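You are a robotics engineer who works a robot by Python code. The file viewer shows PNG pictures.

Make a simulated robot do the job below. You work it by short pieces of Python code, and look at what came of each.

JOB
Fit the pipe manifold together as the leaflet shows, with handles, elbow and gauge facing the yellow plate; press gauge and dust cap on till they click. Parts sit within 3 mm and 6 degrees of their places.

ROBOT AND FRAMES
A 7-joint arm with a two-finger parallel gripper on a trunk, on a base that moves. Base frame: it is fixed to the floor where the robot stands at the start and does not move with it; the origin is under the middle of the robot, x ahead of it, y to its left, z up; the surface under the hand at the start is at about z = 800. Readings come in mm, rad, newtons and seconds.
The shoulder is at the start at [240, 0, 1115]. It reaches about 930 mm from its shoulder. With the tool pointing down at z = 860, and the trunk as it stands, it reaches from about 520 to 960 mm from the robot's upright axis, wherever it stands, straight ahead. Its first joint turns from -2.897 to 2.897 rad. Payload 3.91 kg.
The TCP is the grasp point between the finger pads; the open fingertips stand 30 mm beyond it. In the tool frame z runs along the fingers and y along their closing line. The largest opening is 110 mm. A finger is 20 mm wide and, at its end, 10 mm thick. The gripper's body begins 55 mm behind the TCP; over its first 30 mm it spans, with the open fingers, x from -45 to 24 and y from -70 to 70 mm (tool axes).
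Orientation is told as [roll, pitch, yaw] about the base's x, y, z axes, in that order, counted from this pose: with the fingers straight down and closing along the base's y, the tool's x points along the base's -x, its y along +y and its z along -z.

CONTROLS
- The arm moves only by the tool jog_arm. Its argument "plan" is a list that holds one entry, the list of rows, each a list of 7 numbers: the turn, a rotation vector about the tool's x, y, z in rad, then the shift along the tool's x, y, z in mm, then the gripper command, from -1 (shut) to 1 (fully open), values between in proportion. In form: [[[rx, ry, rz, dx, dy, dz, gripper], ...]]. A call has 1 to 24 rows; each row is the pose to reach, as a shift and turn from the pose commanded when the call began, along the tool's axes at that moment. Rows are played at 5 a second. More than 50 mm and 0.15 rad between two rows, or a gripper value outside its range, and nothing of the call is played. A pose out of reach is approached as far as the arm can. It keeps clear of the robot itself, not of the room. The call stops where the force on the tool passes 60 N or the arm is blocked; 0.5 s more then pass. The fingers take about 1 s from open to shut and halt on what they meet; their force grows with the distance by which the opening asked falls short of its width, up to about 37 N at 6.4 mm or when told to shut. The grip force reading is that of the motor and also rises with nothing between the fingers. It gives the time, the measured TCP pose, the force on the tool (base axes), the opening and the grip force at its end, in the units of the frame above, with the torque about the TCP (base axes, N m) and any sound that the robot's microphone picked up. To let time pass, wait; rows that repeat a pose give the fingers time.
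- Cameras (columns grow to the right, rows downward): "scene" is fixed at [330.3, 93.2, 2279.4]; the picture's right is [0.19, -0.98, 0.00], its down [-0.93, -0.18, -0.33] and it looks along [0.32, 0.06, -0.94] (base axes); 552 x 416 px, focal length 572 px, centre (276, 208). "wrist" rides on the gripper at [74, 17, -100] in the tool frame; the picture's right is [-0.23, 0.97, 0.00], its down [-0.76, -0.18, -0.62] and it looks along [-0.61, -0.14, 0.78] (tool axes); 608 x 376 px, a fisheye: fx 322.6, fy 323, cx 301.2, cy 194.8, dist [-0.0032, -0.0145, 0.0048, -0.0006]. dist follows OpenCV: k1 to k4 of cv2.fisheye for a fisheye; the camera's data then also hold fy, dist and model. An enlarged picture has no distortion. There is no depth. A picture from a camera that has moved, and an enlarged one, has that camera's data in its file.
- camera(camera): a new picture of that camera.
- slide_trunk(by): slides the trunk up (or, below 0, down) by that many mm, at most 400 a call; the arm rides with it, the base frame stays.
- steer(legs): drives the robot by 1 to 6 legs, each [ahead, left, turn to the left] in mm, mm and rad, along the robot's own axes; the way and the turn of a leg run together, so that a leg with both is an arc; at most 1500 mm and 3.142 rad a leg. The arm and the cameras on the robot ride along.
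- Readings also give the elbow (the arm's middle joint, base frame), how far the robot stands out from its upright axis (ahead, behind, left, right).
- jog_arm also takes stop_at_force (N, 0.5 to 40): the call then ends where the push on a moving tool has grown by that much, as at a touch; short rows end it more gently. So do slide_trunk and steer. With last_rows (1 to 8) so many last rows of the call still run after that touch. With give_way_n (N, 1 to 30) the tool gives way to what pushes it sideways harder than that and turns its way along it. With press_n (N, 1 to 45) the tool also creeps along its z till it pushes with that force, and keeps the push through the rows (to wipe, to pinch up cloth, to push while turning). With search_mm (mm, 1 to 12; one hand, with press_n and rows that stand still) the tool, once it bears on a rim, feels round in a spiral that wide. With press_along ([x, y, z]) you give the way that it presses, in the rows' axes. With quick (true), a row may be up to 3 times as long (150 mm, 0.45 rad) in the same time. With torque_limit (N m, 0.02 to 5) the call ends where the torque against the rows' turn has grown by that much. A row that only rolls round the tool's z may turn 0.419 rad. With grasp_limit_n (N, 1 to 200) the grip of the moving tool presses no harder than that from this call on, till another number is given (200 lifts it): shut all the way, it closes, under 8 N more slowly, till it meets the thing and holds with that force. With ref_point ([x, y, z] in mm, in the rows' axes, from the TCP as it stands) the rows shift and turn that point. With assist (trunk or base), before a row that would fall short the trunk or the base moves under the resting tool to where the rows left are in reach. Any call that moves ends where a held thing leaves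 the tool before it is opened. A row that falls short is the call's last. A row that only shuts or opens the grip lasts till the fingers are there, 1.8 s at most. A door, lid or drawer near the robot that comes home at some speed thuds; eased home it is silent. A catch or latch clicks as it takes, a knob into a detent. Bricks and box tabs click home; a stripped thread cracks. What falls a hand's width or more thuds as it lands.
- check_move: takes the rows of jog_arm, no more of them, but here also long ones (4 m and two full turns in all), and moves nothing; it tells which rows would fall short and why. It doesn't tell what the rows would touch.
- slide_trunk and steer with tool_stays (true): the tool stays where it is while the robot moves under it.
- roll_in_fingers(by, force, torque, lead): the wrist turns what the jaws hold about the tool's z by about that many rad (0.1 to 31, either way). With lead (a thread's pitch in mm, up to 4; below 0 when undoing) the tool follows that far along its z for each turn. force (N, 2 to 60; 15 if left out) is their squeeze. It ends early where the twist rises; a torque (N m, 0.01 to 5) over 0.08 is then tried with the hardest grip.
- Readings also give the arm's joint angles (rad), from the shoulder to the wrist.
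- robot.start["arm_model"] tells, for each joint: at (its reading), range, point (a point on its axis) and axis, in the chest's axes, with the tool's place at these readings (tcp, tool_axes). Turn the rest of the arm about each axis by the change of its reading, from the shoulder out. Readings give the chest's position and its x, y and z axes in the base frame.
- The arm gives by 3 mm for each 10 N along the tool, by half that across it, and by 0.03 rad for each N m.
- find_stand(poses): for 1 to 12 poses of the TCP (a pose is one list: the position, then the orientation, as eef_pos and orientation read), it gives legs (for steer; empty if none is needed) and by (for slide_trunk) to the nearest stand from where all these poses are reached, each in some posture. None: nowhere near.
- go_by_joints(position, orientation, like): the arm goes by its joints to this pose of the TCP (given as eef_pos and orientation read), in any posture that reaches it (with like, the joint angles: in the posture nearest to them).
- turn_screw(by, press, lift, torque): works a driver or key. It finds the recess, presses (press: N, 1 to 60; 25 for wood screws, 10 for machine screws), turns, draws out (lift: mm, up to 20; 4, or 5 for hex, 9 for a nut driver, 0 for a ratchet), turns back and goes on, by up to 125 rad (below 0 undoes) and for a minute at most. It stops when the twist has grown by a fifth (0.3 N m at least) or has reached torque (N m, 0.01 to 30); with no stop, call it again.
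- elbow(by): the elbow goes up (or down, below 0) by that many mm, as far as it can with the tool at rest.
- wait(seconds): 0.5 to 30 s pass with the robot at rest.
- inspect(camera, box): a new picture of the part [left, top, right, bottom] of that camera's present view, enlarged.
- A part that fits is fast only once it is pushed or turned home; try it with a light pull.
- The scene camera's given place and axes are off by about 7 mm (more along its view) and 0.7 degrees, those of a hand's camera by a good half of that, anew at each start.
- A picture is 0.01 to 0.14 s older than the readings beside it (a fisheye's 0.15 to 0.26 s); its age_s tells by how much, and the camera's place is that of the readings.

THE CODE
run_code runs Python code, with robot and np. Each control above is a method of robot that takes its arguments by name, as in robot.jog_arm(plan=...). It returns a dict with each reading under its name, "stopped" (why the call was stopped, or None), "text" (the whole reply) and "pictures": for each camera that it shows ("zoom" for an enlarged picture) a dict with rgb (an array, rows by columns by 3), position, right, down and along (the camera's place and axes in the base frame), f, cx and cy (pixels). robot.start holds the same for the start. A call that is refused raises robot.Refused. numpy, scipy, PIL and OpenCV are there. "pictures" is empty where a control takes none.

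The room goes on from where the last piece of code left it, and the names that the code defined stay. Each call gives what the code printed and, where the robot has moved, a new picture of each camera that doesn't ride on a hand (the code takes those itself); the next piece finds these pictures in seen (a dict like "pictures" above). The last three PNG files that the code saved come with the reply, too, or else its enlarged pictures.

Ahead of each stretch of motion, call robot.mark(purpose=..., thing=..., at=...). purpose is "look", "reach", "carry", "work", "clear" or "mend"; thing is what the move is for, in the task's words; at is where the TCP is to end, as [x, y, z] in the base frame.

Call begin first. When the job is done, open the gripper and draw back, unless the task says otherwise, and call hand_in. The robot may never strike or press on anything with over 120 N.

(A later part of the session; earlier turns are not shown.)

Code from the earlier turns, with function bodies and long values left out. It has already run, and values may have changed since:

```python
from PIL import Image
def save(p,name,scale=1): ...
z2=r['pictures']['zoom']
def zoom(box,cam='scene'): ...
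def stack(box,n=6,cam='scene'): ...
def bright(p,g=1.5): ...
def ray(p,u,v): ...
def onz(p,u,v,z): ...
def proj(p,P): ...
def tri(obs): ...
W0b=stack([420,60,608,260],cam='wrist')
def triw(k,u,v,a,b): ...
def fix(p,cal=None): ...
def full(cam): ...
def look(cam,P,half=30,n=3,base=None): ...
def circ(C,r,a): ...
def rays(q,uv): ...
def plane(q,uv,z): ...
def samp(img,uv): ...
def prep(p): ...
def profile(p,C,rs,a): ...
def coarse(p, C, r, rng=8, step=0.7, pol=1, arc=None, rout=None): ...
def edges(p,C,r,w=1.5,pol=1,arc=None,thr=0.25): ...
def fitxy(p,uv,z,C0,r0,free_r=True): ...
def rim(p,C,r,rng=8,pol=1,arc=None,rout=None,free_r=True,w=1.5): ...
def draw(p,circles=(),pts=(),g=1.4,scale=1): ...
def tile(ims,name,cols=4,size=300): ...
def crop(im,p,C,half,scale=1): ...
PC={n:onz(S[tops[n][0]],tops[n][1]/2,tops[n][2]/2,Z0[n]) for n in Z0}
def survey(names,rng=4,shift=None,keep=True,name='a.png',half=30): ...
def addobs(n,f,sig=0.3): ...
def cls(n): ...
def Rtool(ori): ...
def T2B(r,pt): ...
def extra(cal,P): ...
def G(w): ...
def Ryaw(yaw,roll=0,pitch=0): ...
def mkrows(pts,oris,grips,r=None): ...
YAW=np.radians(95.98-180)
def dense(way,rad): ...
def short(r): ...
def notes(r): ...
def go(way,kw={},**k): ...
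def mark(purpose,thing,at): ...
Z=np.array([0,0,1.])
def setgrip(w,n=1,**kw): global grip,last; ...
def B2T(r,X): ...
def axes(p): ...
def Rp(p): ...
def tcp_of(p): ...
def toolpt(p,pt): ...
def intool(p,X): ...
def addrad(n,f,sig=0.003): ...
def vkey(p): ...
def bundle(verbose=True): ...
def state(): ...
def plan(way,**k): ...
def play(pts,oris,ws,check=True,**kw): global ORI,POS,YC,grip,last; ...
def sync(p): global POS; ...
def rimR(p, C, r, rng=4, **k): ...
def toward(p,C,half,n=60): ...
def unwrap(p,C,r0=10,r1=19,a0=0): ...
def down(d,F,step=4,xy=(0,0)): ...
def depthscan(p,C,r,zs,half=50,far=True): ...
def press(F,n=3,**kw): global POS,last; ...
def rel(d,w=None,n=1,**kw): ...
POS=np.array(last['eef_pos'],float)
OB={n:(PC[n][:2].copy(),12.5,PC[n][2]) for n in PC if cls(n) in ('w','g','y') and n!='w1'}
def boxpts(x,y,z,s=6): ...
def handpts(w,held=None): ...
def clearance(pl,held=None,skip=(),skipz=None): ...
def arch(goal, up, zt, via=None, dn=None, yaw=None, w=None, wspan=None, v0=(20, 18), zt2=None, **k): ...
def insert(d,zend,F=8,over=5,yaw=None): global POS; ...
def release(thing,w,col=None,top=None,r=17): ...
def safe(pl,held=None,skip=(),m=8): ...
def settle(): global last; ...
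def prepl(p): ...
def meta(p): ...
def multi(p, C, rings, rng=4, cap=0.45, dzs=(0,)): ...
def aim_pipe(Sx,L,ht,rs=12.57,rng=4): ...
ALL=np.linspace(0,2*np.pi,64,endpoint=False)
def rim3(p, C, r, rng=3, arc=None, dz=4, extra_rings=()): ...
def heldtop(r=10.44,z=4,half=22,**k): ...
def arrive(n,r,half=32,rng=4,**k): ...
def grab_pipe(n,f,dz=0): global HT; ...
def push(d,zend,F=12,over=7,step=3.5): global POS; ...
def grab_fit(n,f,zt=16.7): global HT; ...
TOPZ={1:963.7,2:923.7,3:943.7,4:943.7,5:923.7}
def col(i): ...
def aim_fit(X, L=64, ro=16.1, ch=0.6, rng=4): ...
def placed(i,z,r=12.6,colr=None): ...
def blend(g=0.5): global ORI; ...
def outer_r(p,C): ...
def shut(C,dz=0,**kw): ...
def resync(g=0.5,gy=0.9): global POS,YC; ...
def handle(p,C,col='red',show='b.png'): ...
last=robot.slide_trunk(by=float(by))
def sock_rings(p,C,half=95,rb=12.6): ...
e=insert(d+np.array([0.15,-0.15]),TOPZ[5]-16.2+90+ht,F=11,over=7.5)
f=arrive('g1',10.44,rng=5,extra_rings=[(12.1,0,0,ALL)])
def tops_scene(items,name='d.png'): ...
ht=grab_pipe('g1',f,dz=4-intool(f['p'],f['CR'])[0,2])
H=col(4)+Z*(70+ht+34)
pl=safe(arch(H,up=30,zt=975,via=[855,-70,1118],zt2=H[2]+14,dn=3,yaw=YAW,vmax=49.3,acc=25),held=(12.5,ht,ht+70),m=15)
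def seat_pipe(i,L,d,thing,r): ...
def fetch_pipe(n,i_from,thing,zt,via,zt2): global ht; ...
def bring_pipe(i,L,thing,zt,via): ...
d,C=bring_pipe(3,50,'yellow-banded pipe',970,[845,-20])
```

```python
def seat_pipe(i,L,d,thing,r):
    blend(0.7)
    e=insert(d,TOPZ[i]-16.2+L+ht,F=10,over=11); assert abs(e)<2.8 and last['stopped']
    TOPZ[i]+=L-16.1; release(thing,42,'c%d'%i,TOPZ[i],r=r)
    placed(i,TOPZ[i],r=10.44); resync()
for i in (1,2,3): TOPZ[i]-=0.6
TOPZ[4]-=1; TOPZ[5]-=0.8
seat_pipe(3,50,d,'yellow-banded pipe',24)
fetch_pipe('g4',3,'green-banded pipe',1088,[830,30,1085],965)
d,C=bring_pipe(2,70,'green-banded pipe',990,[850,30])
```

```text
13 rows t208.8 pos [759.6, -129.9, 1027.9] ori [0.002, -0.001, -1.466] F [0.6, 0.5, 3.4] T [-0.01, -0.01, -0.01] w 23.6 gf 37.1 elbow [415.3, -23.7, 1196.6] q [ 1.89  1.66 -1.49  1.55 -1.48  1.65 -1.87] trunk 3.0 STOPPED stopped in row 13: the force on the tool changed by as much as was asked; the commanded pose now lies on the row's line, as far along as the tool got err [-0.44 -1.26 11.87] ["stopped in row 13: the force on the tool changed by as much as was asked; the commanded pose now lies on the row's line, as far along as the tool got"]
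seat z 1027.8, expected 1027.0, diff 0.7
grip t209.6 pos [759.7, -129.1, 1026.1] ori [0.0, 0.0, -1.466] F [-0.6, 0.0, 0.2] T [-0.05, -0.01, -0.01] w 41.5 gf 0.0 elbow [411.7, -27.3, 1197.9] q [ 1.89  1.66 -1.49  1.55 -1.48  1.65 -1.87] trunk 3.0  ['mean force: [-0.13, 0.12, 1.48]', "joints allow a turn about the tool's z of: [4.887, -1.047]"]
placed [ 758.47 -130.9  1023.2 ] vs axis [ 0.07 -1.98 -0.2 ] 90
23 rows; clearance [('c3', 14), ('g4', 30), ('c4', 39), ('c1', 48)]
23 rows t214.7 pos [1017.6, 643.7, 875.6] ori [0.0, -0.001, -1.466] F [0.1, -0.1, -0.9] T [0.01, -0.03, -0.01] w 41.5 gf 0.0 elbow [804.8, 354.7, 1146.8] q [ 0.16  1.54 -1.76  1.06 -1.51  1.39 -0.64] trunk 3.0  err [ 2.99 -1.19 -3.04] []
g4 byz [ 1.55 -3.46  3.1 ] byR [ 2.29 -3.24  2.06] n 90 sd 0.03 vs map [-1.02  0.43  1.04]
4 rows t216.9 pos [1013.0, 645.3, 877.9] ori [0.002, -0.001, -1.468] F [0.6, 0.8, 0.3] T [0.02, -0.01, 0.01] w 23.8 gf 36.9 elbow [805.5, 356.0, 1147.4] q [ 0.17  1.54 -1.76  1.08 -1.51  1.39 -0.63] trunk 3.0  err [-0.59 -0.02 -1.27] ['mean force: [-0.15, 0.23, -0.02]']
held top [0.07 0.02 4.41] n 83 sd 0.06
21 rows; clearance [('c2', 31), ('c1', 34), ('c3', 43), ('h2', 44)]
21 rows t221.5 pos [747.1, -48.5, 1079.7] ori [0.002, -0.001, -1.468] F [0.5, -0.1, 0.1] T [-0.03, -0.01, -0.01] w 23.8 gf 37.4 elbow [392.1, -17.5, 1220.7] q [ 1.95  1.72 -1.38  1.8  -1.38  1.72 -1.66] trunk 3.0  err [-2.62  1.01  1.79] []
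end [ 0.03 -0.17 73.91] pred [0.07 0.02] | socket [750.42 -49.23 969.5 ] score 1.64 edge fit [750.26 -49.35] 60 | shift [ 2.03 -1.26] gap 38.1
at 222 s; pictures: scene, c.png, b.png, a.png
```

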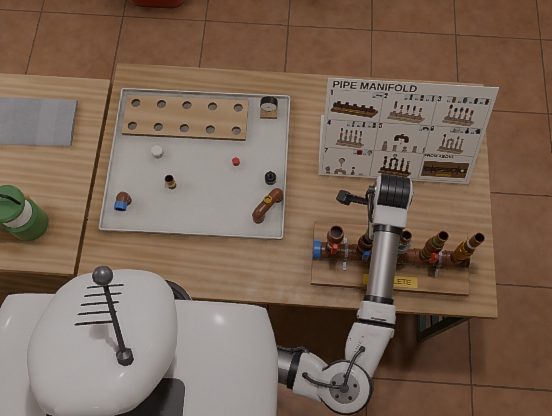

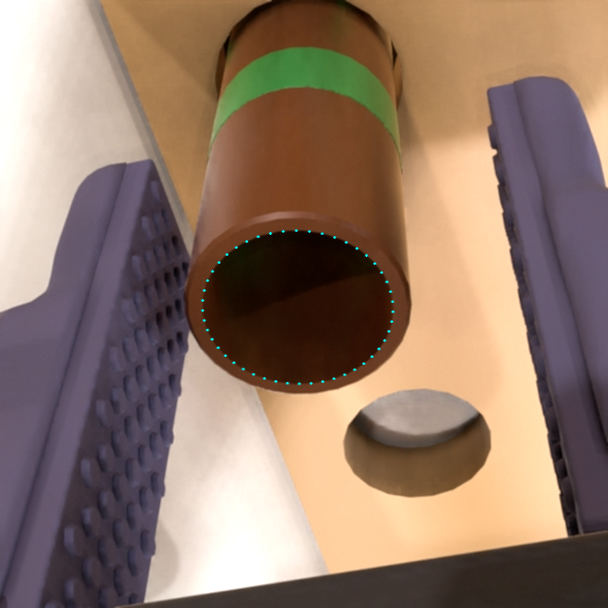

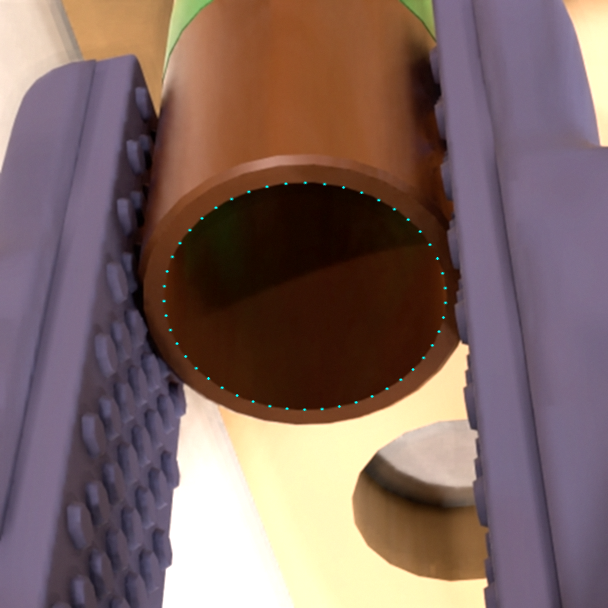

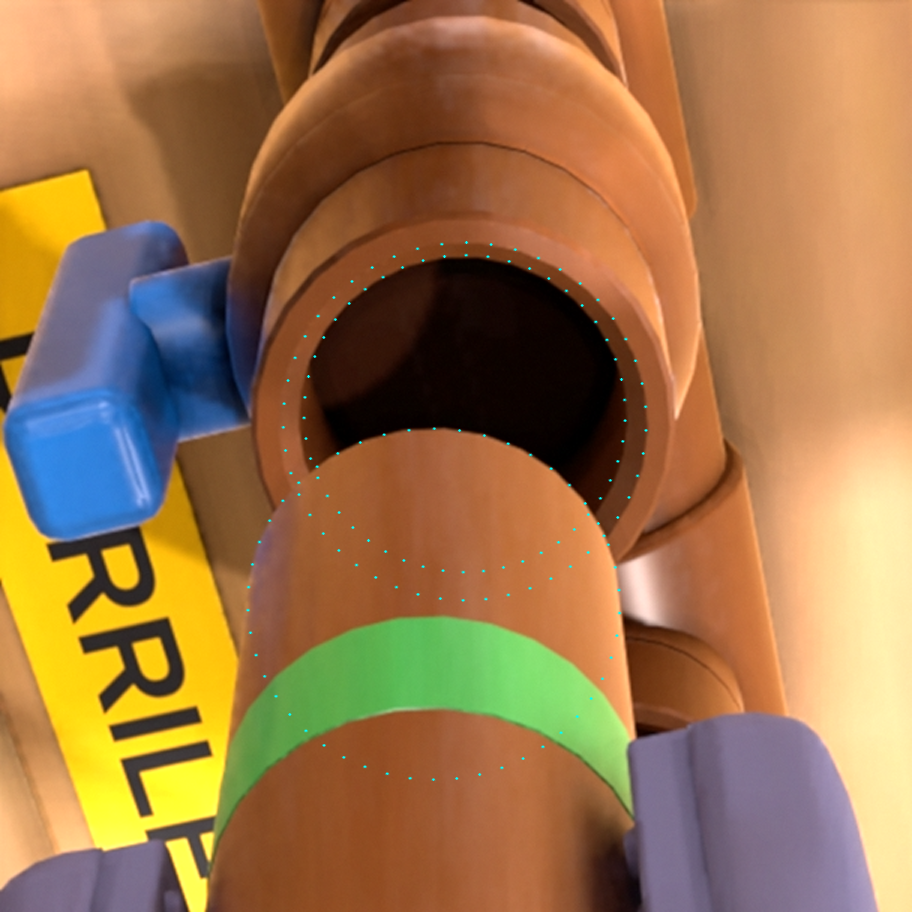

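```python
def zbias():
    zc=tcp_of(full('wrist'))[2]; return float(zc-np.mean([zc,last['eef_pos'][2],POS[2]]))
def bring_pipe(i,L,thing,zt,via):
    H=col(i)+Z*(L+ht+34)
    pl=safe(arch(H,up=30,zt=zt,via=None if via is None else [*via,H[2]+18],zt2=H[2]+14,dn=3,yaw=YAW,vmax=49.3,acc=25),held=(12.5,ht,ht+L),m=15); assert len(pl[0])<=24
    mark('carry',thing,col(i)+Z*(L+ht-16)); play(*pl); settle(); zb=zbias(); print('zbias',zb)
    return aim_pipe(col(i)+Z*zb,L,ht,rng=5)
seat_pipe(2,70,np.array([1.95,-0.85]),'green-banded pipe',21)
fetch_pipe('y4',2,'yellow-banded pipe',1088,[815,90,1085],950)
d,C=bring_pipe(1,50,'yellow-banded pipe',985,[775,150])
```

```text
13 rows t225.2 pos [751.1, -48.9, 1027.8] ori [0.002, -0.001, -1.466] F [0.5, -0.4, 3.6] T [-0.05, -0.01, -0.01] w 23.8 gf 36.7 elbow [392.0, -21.4, 1198.1] q [ 1.96  1.66 -1.46  1.83 -1.46  1.65 -1.65] trunk 3.0 STOPPED stopped in row 13: the force on the tool changed by as much as was asked; the commanded pose now lies on the row's line, as far along as the tool got err [ 0.59 -0.03 11.09] ["stopped in row 13: the force on the tool changed by as much as was asked; the commanded pose now lies on the row's line, as far along as the tool got"]
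seat z 1027.5, expected 1027.7, diff -0.2
grip t225.8 pos [750.0, -49.5, 1026.0] ori [0.002, -0.001, -1.466] F [-0.4, 0.1, 0.0] T [-0.02, -0.02, 0.0] w 41.6 gf 0.1 elbow [392.0, -21.4, 1198.1] q [ 1.96  1.66 -1.46  1.84 -1.46  1.65 -1.65] trunk 3.0  ['mean force: [0.09, 0.13, 1.42]', "joints allow a turn about the tool's z of: [4.712, -1.222]"]
placed [ 749.83  -50.16 1022.76] vs axis [ 0.11 -0.65 -0.64] 90
18 rows; clearance [('c2', 14), ('y4', 31), ('h2', 36), ('c1', 41)]
18 rows t229.7 pos [860.9, 491.0, 856.6] ori [-0.004, -0.004, -1.468] F [0.5, 0.8, 0.8] T [-0.04, 0.02, 0.01] w 41.6 gf 0.2 elbow [761.2, 158.9, 1155.0] q [ 0.74  1.58 -1.84  1.97 -1.67  1.32 -0.3 ] trunk 3.0  err [ 0.55  0.25 -2.31] []
y4 byz [ 0.67 -2.2   3.53] byR [ 0.67 -2.2   3.53] n 90 sd 0.03 vs map [-0.33  0.12 -0.  ]
3 rows t231.2 pos [860.1, 491.7, 858.0] ori [-0.004, -0.004, -1.468] F [0.6, 0.3, -0.4] T [0.01, -0.01, -0.01] w 23.5 gf 37.0 elbow [761.2, 158.9, 1155.0] q [ 0.74  1.58 -1.84  1.98 -1.67  1.32 -0.29] trunk 3.0  err [ 0.08  0.82 -0.4 ] ['mean force: [0.14, -0.12, 0.18]']
held top [1.03 0.02 3.61] n 90 sd 0.07
16 rows; clearance [('c1', 31), ('h1', 44), ('c2', 50), ('wcap', 64)]
16 rows t234.8 pos [740.5, 28.0, 1097.2] ori [-0.002, 0.001, -1.467] F [-0.4, 0.2, 0.4] T [0.0, -0.01, 0.01] w 23.5 gf 36.8 elbow [385.1, -13.4, 1244.7] q [ 1.97  1.78 -1.32  2.01 -1.28  1.7  -1.46] trunk 3.0  err [-0.51 -1.83  0.09] []
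zbias 0.13812090775559227
end [ 1.03  0.08 53.11] pred [1.03 0.02] | socket [ 740.81   29.99 1009.64] score 1.93 edge fit [740.76  29.84] 60 | shift [ 1.23 -0.27] gap 34.8
at 235 s; pictures: scene, c.png, b.png, a.png
```

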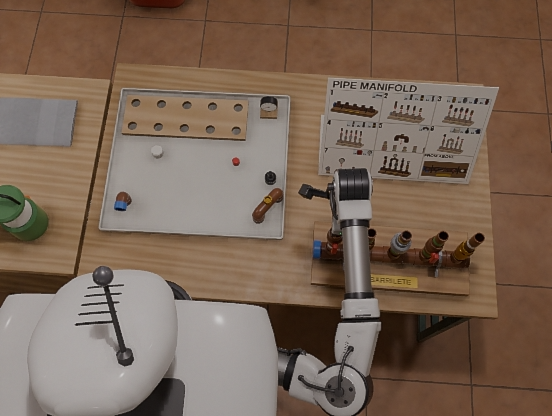

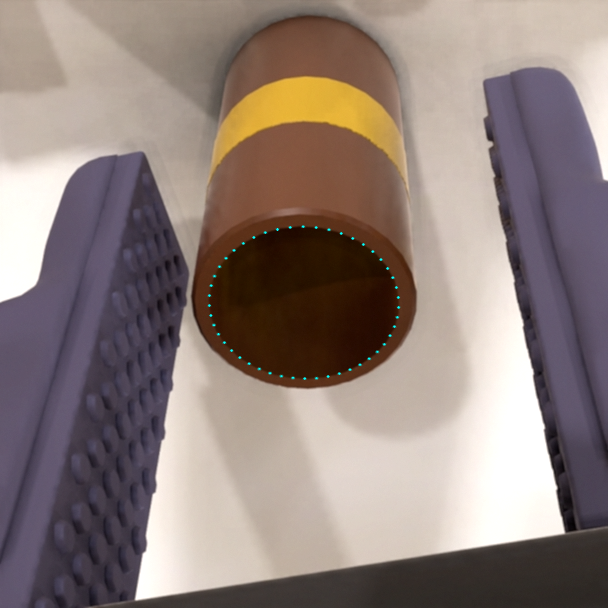

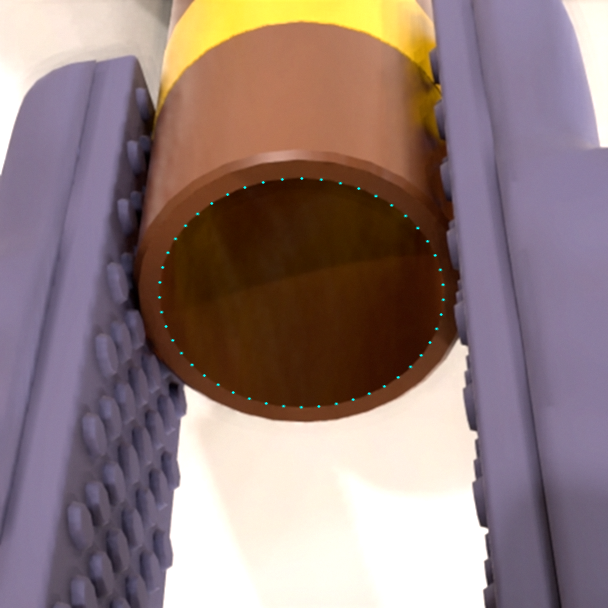

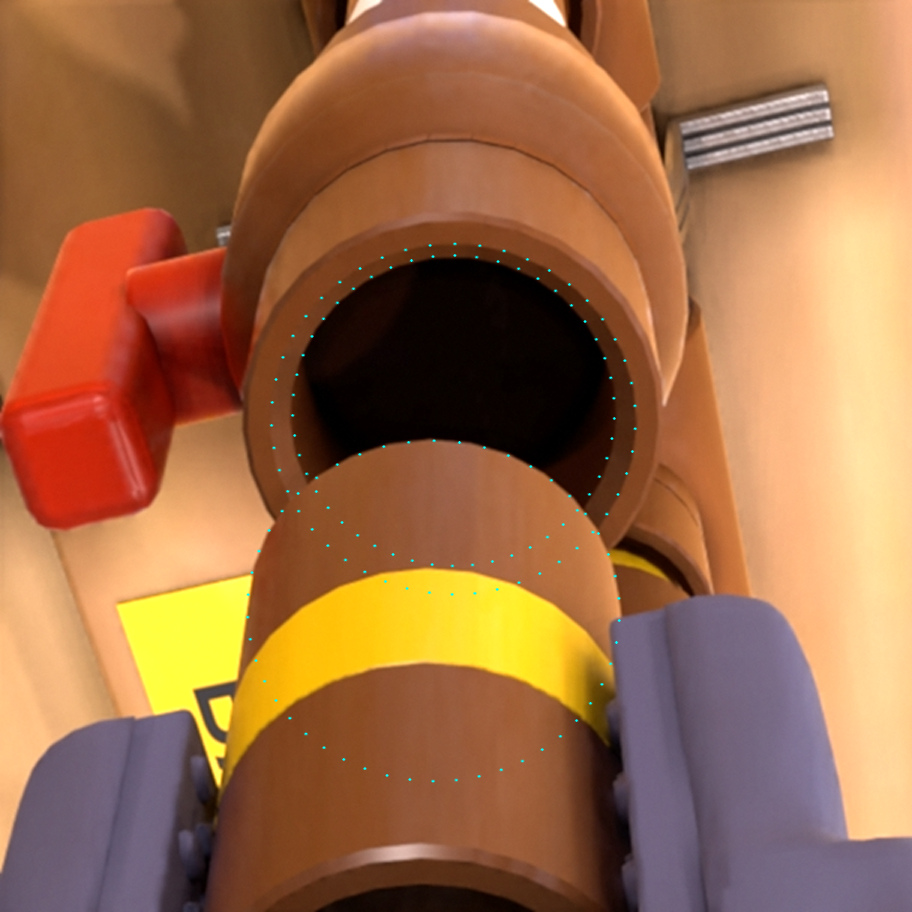

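```python
seat_pipe(1,50,d,'yellow-banded pipe',21)
pb=look('scene',PC['bridge']-Z*35,half=80,n=5); print(PC['bridge'],TOPZ)
A=[]
for n in ('br1','br2'):
    X=np.r_[OB[n][0],804.5]; C,s=multi(pb,X,[(16.2,0,0,toward(pb,X,70,48))],5); print(n,C,s); A.append(C)
dv=A[1]-A[0]; AZ=np.arctan2(dv[1],dv[0]); print(np.degrees(AZ),np.linalg.norm(dv),(A[0]+A[1])/2)
u=dv/np.linalg.norm(dv); v=np.array([-u[1],u[0],0]); M=(A[0]+A[1])/2; M[2]=0
def tubepts(p,zc,r):
    o=fix(p)['position']; out=[]
    for t in np.linspace(-22,22,12):
        c=M+u*t+Z*zc; w=c-o; w-=u*(w@u); D=np.linalg.norm(w); w/=D; n=np.cross(u,w); s=r/D
        out+=[c+r*(k*n*np.sqrt(1-s*s)-w*s) for k in(1,-1)]
    return proj(fix(p),np.array(out))
Image.fromarray(draw(pb,[(A[0],16.2),(A[1],16.2),(A[0]+Z*18,16.2),(A[1]+Z*18,16.2),(PC['bridge'],8.45)],pts=tubepts(pb,846,14.5),scale=2)).save('a.png')
W0b['cam']='wrist'
Image.fromarray(crop(draw(W0b,[(A[0],16.2),(A[1],16.2),(PC['bridge'],8.45)],pts=tubepts(W0b,846,14.5),scale=4),W0b,PC['bridge']-Z*30,110,4)).save('b.png')
```

```text
13 rows t238.5 pos [741.1, 29.2, 1047.9] ori [-0.002, 0.0, -1.467] F [0.9, 0.6, 2.1] T [-0.03, -0.02, -0.02] w 23.5 gf 37.1 elbow [386.2, -18.2, 1221.6] q [ 1.97  1.72 -1.42  2.05 -1.37  1.64 -1.44] trunk 4.0 STOPPED stopped in row 13: the force on the tool changed by as much as was asked; the commanded pose now lies on the row's line, as far along as the tool got err [ 0.15  0.24 11.99] ["stopped in row 13: the force on the tool changed by as much as was asked; the commanded pose now lies on the row's line, as far along as the tool got"]
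seat z 1047.0, expected 1046.9, diff 0.1
grip t239.0 pos [742.0, 29.0, 1045.8] ori [-0.002, -0.002, -1.466] F [0.7, -1.1, 0.4] T [0.0, -0.01, -0.04] w 41.5 gf 0.3 elbow [386.2, -19.0, 1216.4] q [ 1.98  1.71 -1.42  2.05 -1.37  1.64 -1.44] trunk 4.0  ['mean force: [0.25, -0.4, 1.05]', "joints allow a turn about the tool's z of: [2.443, -1.571]"]
placed [ 741.55   29.26 1042.49] vs axis [ 0.54 -0.57 -0.91] 90
[813.01 298.18 870.9 ] {1: 1043.4, 2: 1023.4, 3: 1023.4, 4: 1043.0, 5: 1043.3}
br1 [775.15 320.22 804.5 ] 0.004344784658856284
br2 [843.   271.82 804.5 ] 0.005024630664998037
-35.496160788512256 83.34479064244763 [809.07 296.02 804.5 ]
at 239 s; pictures: scene, a.png, b.png
```

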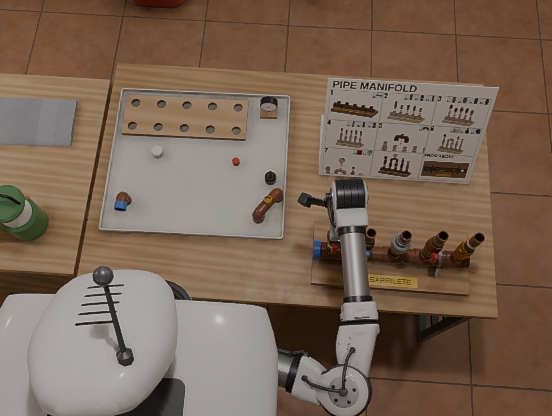

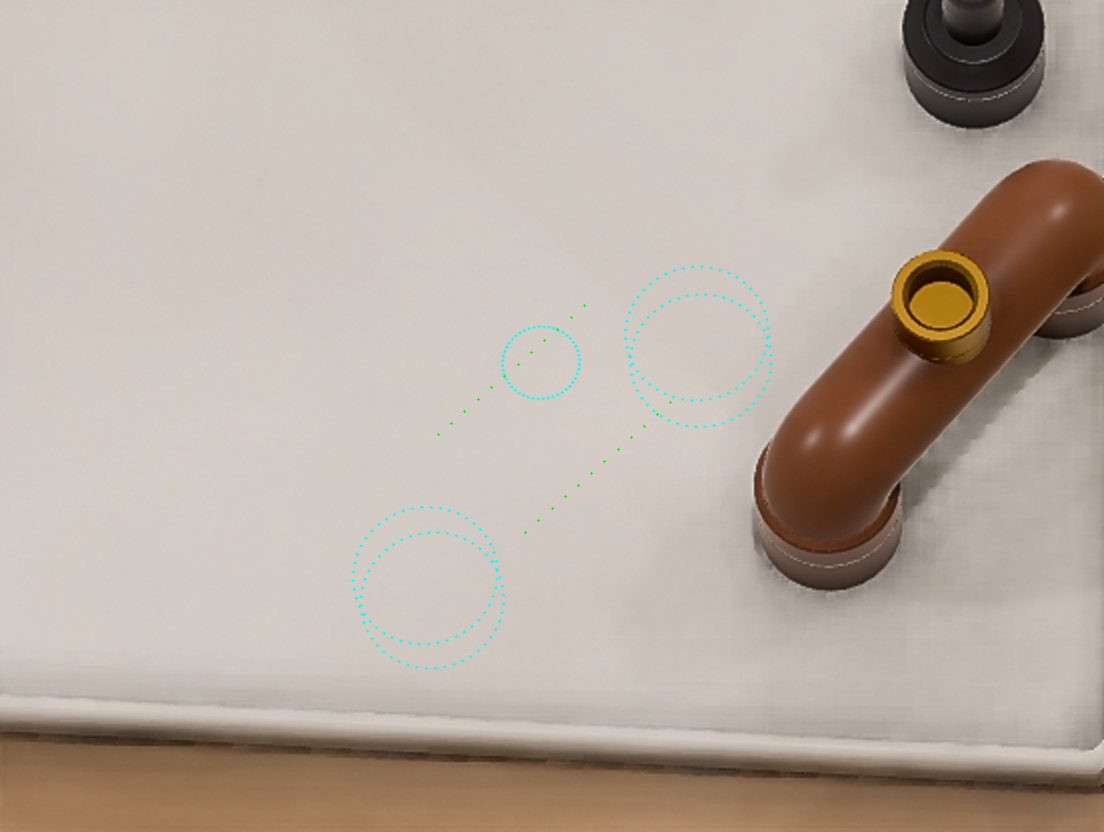

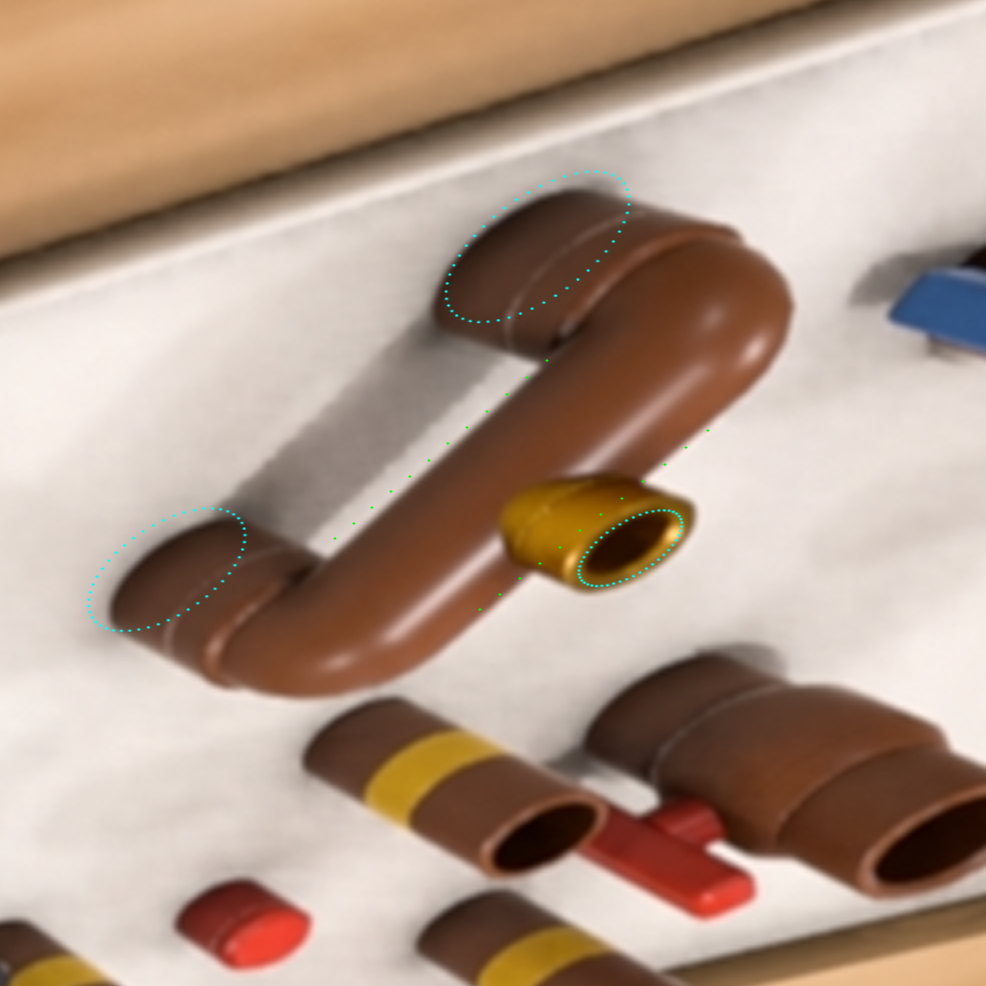

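```python
X=onz(fix(pb),940/2,296/2,870.9); print(X,X-PC['bridge'])
pb=look('scene',X-Z*35,half=85,n=5)
f=rim(pb,X,8.42,rng=2); print(f['C'],f['r'],f['n']); PC['bridge']=f['C']
A=[]
for s_ in (-1,1):
    X=np.r_[PC['bridge'][:2]+s_*40*np.array([np.cos(-0.6),np.sin(-0.6)]),804.8]; C,s=multi(pb,X,[(16.2,0,1,toward(pb,X,60,48)-(0.35 if s_>0 else 0)*0)],7); print(C,s); A.append(C)
dv=A[1]-A[0]; AZ=np.arctan2(dv[1],dv[0]); print(np.degrees(AZ),np.linalg.norm(dv),(A[0]+A[1])/2)
u=dv/np.linalg.norm(dv); v=np.array([-u[1],u[0],0]); M=np.r_[PC['bridge'][:2],0]
Image.fromarray(draw(pb,[(A[0],16.2),(A[1],16.2),(PC['bridge'],8.45)],pts=tubepts(pb,845,13.5),scale=2)).save('a.png')
now=stack([95,75,295,245],4); Image.fromarray(np.hstack([np.asarray(z2['rgb'],np.uint8),now['rgb'].astype(np.uint8)])).save('b.png')
```

```text
[844.3  215.05 870.9 ] [ 31.29 -83.12   0.  ]
[844.43 214.97 870.9 ] 8.406769828133026 90
[809.58 234.81 804.8 ] 0.7034181683727369
[878.9  195.04 804.8 ] 0.4644992318924803
-29.84201312726311 79.92481534329006 [844.24 214.93 804.8 ]
at 239 s; pictures: a.png, b.png
```

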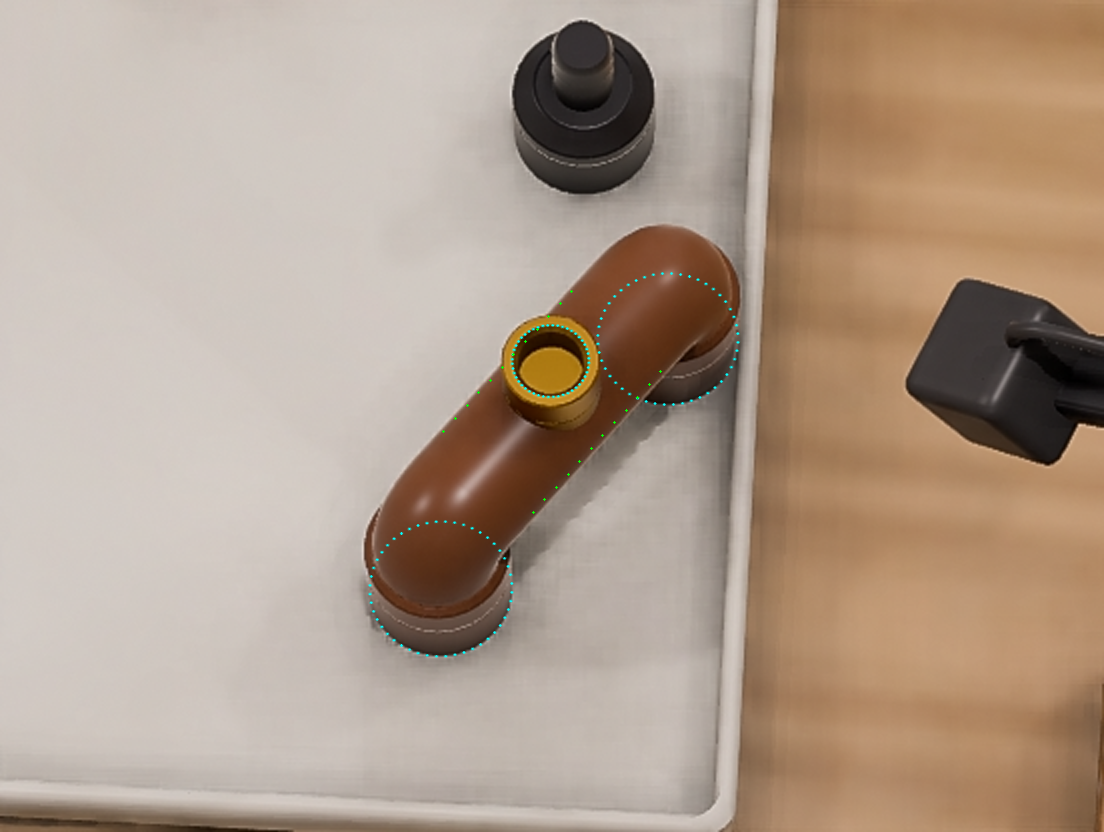

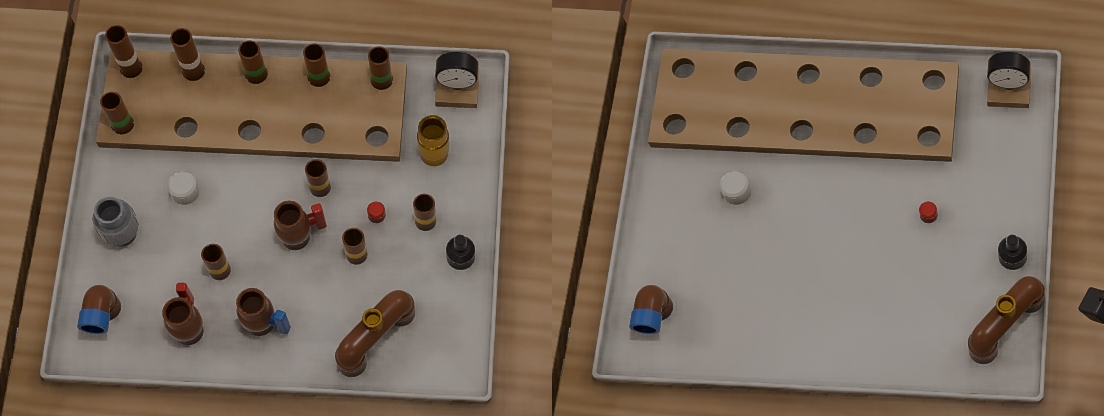

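```python
OB['br1']=(A[0][:2],17,858); OB['br2']=(A[1][:2],17,858); OB['bridge']=(PC['bridge'][:2].copy(),11,873)
tg=np.r_[PC['bridge'][:2],864]
pl=safe(arch(tg,up=34,zt=1105,zt2=1010,dn=55,yaw=AZ,w=48),skip=('c1','bridge'),m=8)
mark('reach','bridge',tg); play(*pl); settle()
f=arrive('bridge',8.45,half=30,rng=5)
wb=full('wrist'); p=look('wrist',PC['bridge']-Z*45-u*15,half=75,n=3,base=wb)
off=f['CR']-PC['bridge']
Image.fromarray(draw(p,[(A[0]+off,16.2),(f['C'],f['r'])],scale=2,g=1.3)).save('a.png')
```

```text
13 rows; clearance [('c1', 9), ('h1', 15), ('br2', 21), ('br1', 21)]
13 rows t242.2 pos [845.2, 215.6, 863.3] ori [-0.002, 0.001, -0.525] F [0.3, -0.1, -0.3] T [0.01, -0.01, -0.02] w 47.7 gf 0.0 elbow [569.9, -4.7, 1135.6] q [ 1.46  1.52 -1.8   2.08 -1.73  1.4  -1.84] trunk 4.0  err [ 0.77  0.63 -0.7 ] []
bridge byz [ 0.35 -0.85 -7.21] byR [-0.12 -0.98 -6.62] n 90 sd 0.09 vs map [ 1.81  1.05 -0.59]
at 243 s; pictures: scene, c.png, a.png
```

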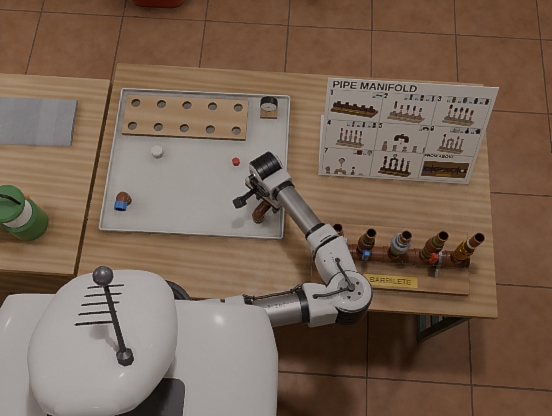

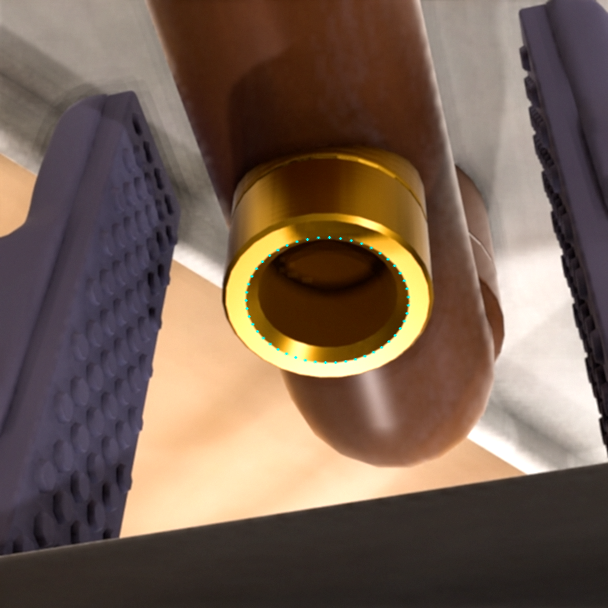

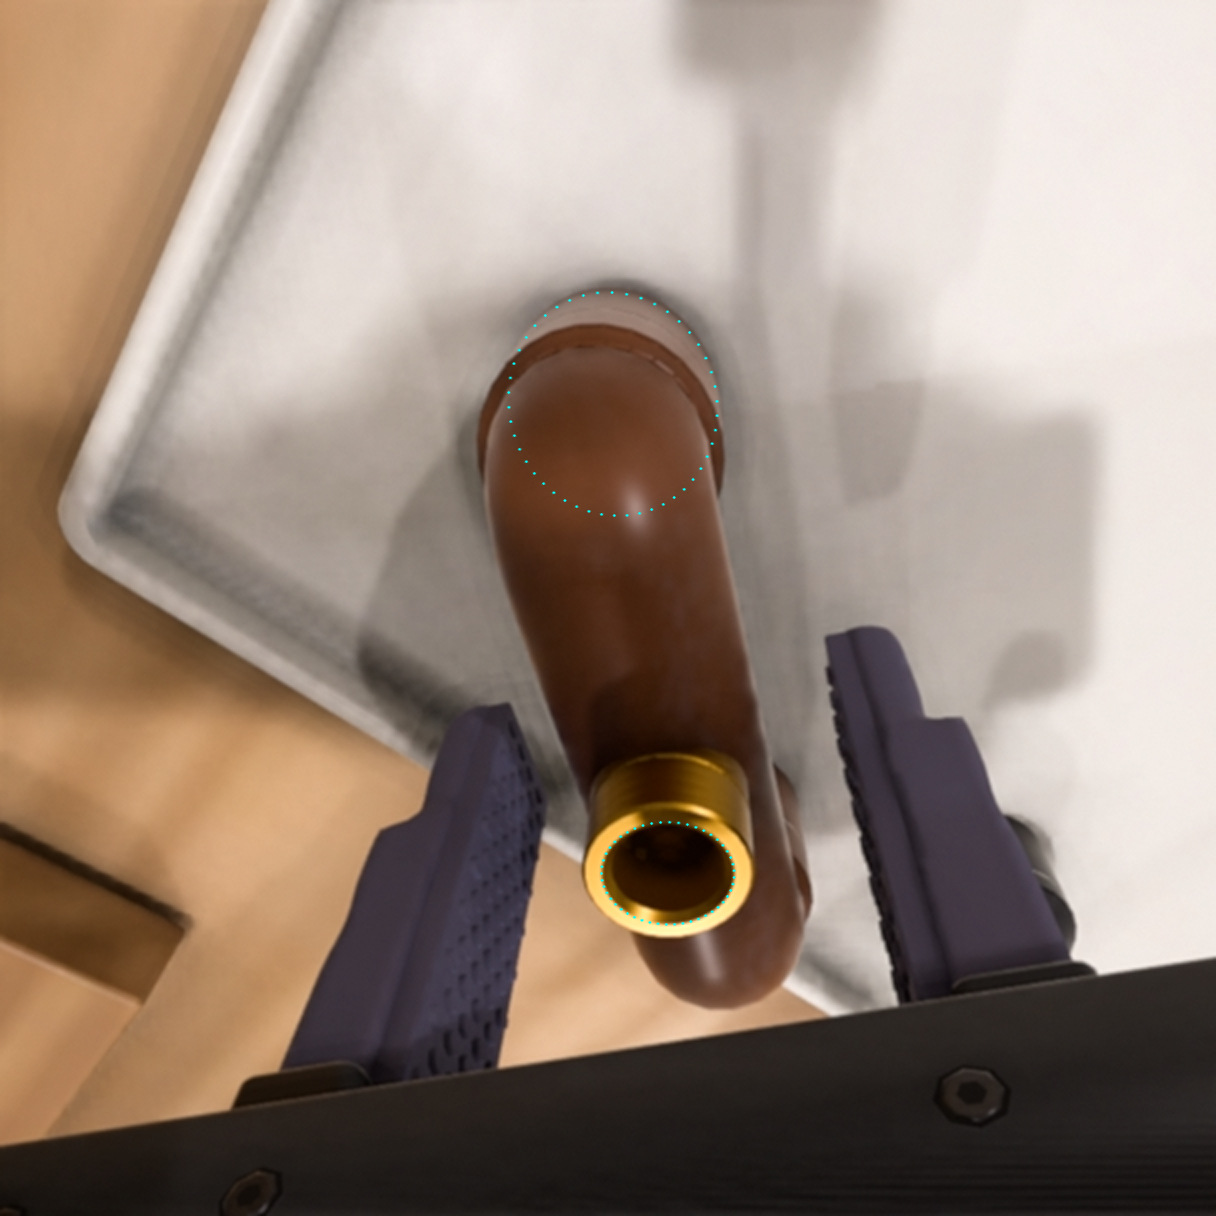

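```python
blend(0.5); shut(f['CR'])
def held_bridge():
    wb=full('wrist'); T=tcp_of(wb); p=look('wrist',T+Z*7,half=22,n=3,base=wb); g=rim3(p,T+Z*7,8.45,rng=2,dz=2); t=intool(p,g['CR'])[0]
    X=toolpt(wb,[40+t[0],t[1],t[2]+66.3])[0]; p2=look('wrist',X,half=32,n=3,base=wb)
    B,s=multi(p2,X,[(16.22,0,0,toward(p2,X,65,48))],2); b=intool(p2,B)[0]; print('boss',t,g['n'],'near foot',b,'%.2f'%s)
    return t,b,p2,B
t0,b0,p2,B=held_bridge(); Image.fromarray(draw(p2,[(B,16.22)],scale=1.5)).save('b.png')
assert 24<last['width']<30
for n in ('br1','br2','bridge'): OB.pop(n)
resync(0.2,0.6)
MID=(col(2)+col(3))/2; H=MID+Z*(t0[2]+67+55)
pl=safe(arch(H,up=25,zt=1060,via=[860,10,H[2]+22],zt2=H[2]+14,dn=3,yaw=YAW),held=(16.5,0,60,[-40,0,40]),m=15)
mark('carry','bridge',MID+Z*(t0[2]+49)); play(*pl); settle(); zb=zbias(); print(zb)
t1,b1,p2,B=held_bridge(); sync(p2)
X=col(2)+Z*zb; a=toward(p2,X,45,48); C,s=multi(p2,X,[(10.42,0,1,a),(12.2,0,0,a)],4); fs=rim(p2,C,10.42,rng=0,arc=a,free_r=False,w=0.5)
print('col2',C,s,fs['C'],fs['n'],'shift',(fs['C']-B)[:2])
Image.fromarray(draw(p2,[(B,16.22),(fs['C'],10.42),(fs['C'],12.5)],scale=2,g=1.8)).save('a.png')
save(bright(full('wrist'),1.4),'c.png',2)
```

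```text
3 rows t244.2 pos [844.3, 215.0, 864.9] ori [-0.002, 0.001, -0.525] F [0.3, 0.8, 1.0] T [-0.02, 0.01, 0.01] w 27.9 gf 37.0 elbow [564.8, -6.0, 1135.9] q [ 1.46  1.52 -1.8   2.08 -1.73  1.4  -1.85] trunk 4.0  err [-1.94 -1.01  1.21] ['mean force: [0.24, 0.62, 0.02]']
boss [-0.1  -0.26 -6.8 ] 90 near foot [40.22  0.02 59.5 ] 0.53
15 rows; clearance [('barb', 22), ('c4', 54), ('c1', 55), ('c2', 55)]
15 rows t247.6 pos [751.8, -89.2, 1137.5] ori [-0.003, 0.006, -1.467] F [0.1, 0.4, -0.5] T [-0.02, 0.04, 0.01] w 27.9 gf 36.7 elbow [409.3, -13.3, 1266.0] q [ 1.91  1.85 -1.37  1.59 -1.28  1.76 -1.81] trunk 4.0  err [-2.26  0.01 -1.1 ] []
-0.3419858929723887
boss [ 0.57  0.23 -4.98] 43 near foot [40.31  0.24 61.32] 0.85
col2 [ 750.7   -49.73 1023.06] 1.4988139384142216 [ 750.79  -49.58 1023.06] 48 shift [ 0.75 -0.21]
at 248 s; pictures: scene, b.png, a.png, c.png
```

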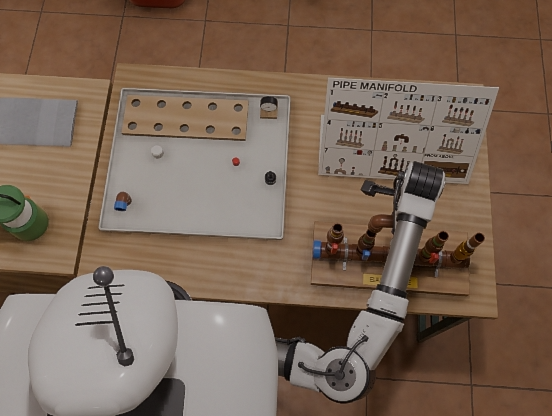

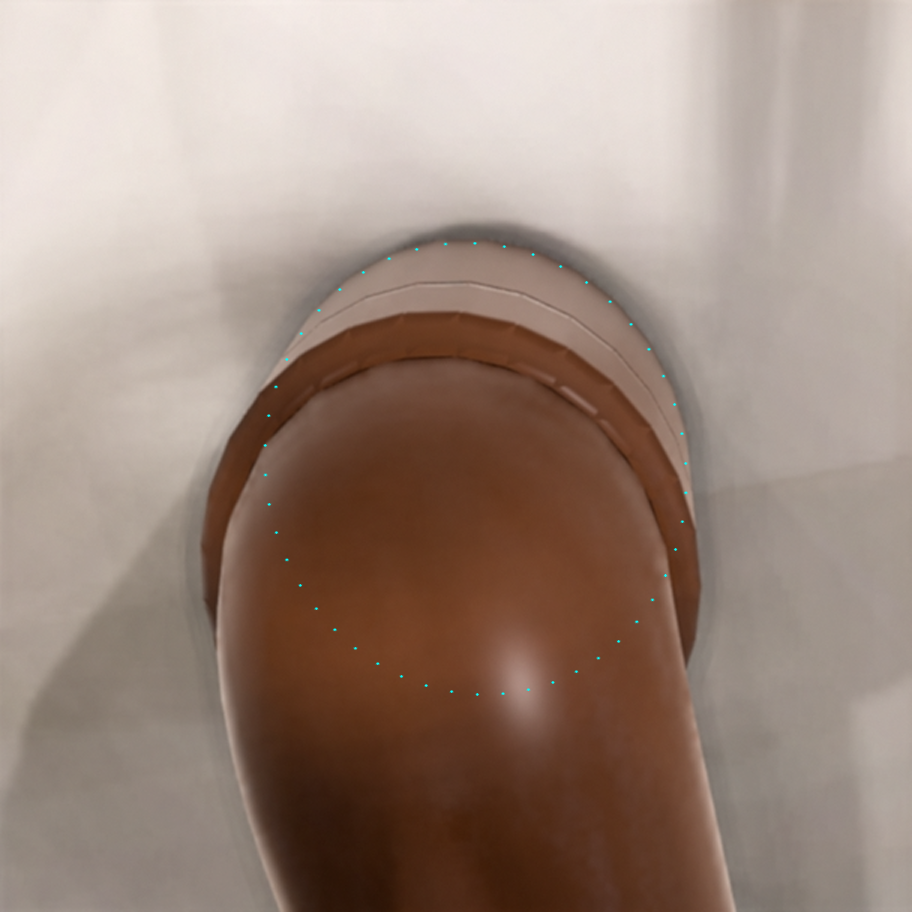

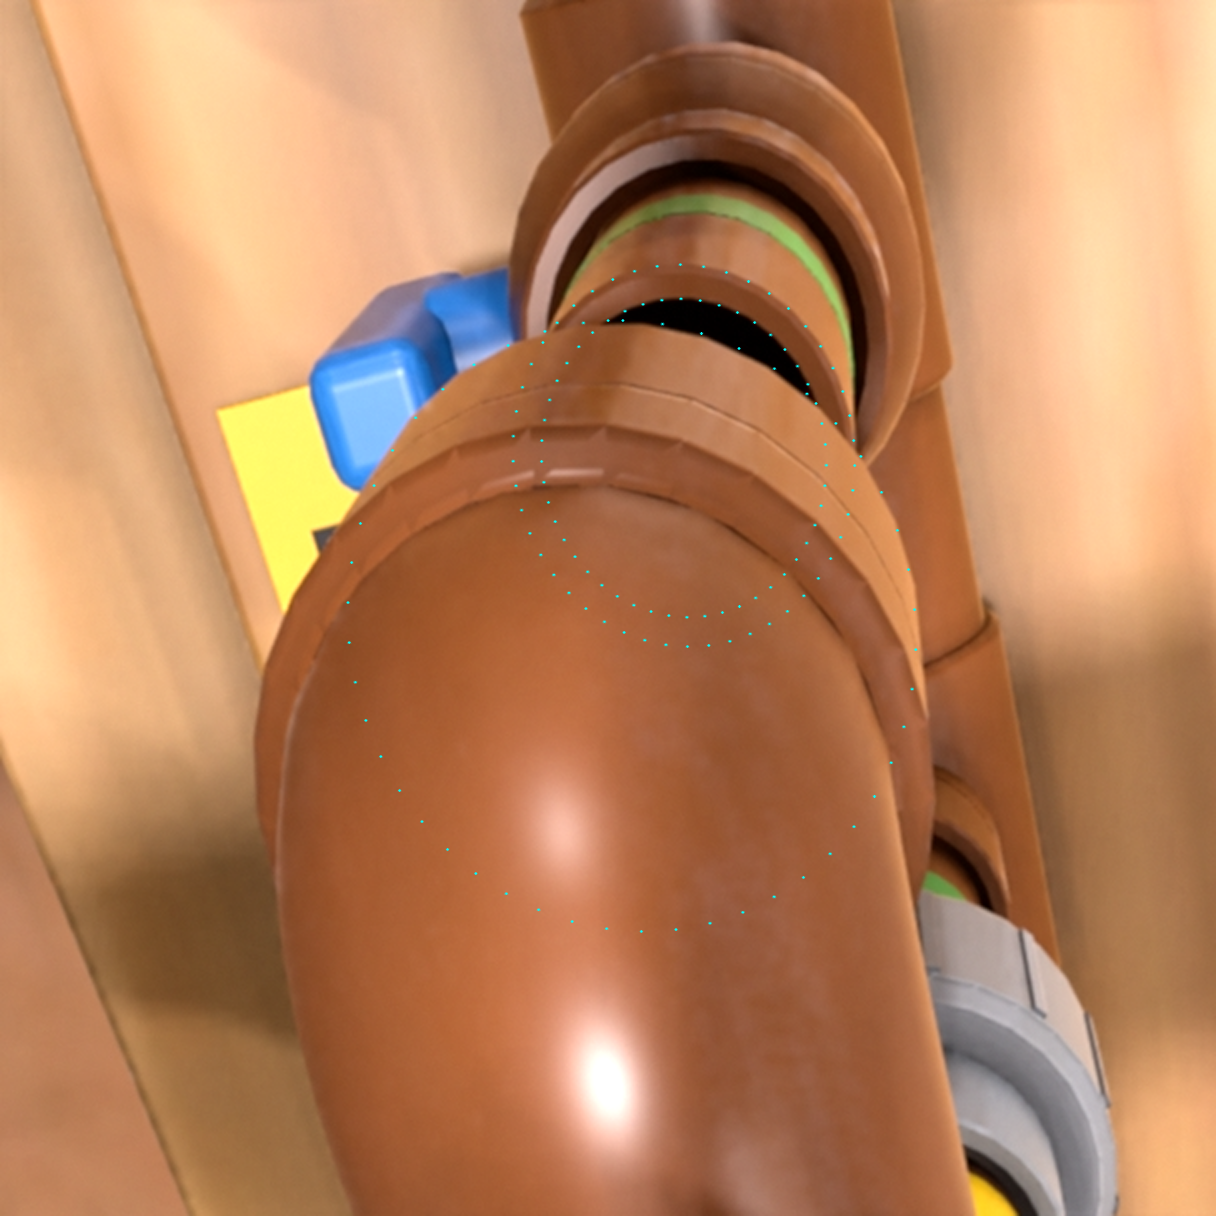

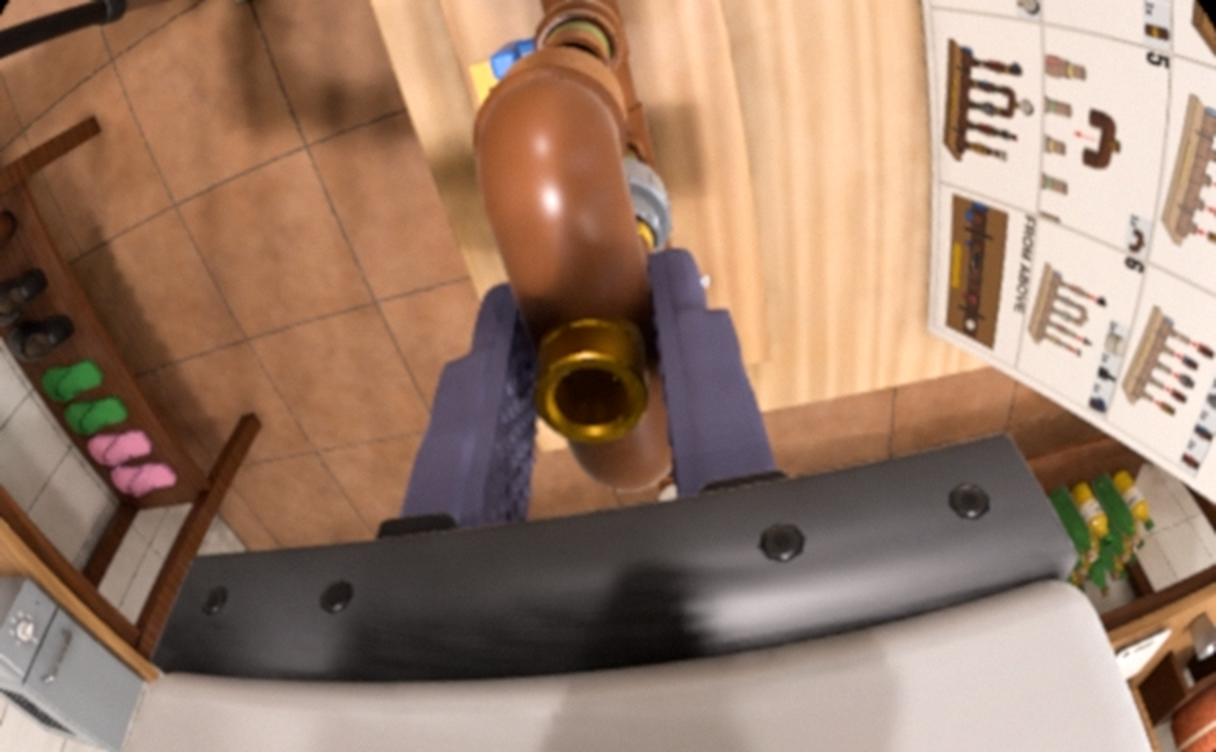

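```python
X=toolpt(p2,[40.2,0.1,59.5])[0]; B,s=multi(p2,X,[(16.22,0,0,toward(p2,X,65,48))],2); print('near foot',intool(p2,B)[0],B,s,'shift',(fs['C']-B)[:2])
U=np.r_[PC['s3'][:2],989.5+zb]; p3=look('wrist',U,half=40,n=3)
a=np.radians(np.linspace(-10,62,40))
Cu,s=multi(p3,U,[(14.1,2,1,a),(15.65,2,0,a),(16.22,-16,0,a)],3); print('union',Cu,s)
V=np.r_[PC['s2'][:2],969.5+zb]; a=toward(p2,V,85,48); Cv,s=multi(p2,V,[(14.1,2,1,a),(15.65,2,0,a)],3); print('valve',Cv,s)
dv=Cu-Cv; print('line',np.degrees(np.arctan2(dv[1],dv[0])),np.hypot(*dv[:2]),'tool',np.degrees(np.arctan2(*(Rp(p2)@[-1,0,0])[1::-1])))
Image.fromarray(draw(p3,[(Cu+Z*2,14.1),(Cu-Z*16,16.22)],scale=1.5,g=1.5)).save('a.png')
tops_scene([(1,TOPZ[1],10.35),(2,TOPZ[2],10.35),(4,TOPZ[4],10.35),(5,TOPZ[5],10.35)])
```

```text
near foot [40.4   0.34 59.5 ] [ 750.14  -49.28 1078.48] 0.8697622386135544 shift [ 0.65 -0.3 ]
union [ 760.21 -129.82  989.16] 2.1635396857167635
valve [750.8  -49.51 969.16] 1.6464006127673256
line -83.31800021258971 80.85828591140239 tool -83.87504022098688
1 off axis [-0.44  0.52] score 1.30
2 off axis [-0.5   0.46] score 0.94
4 off axis [-1.1   0.16] score 1.45
5 off axis [ 0.58 -0.86] score 1.47
at 248 s; pictures: a.png, d.png
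```

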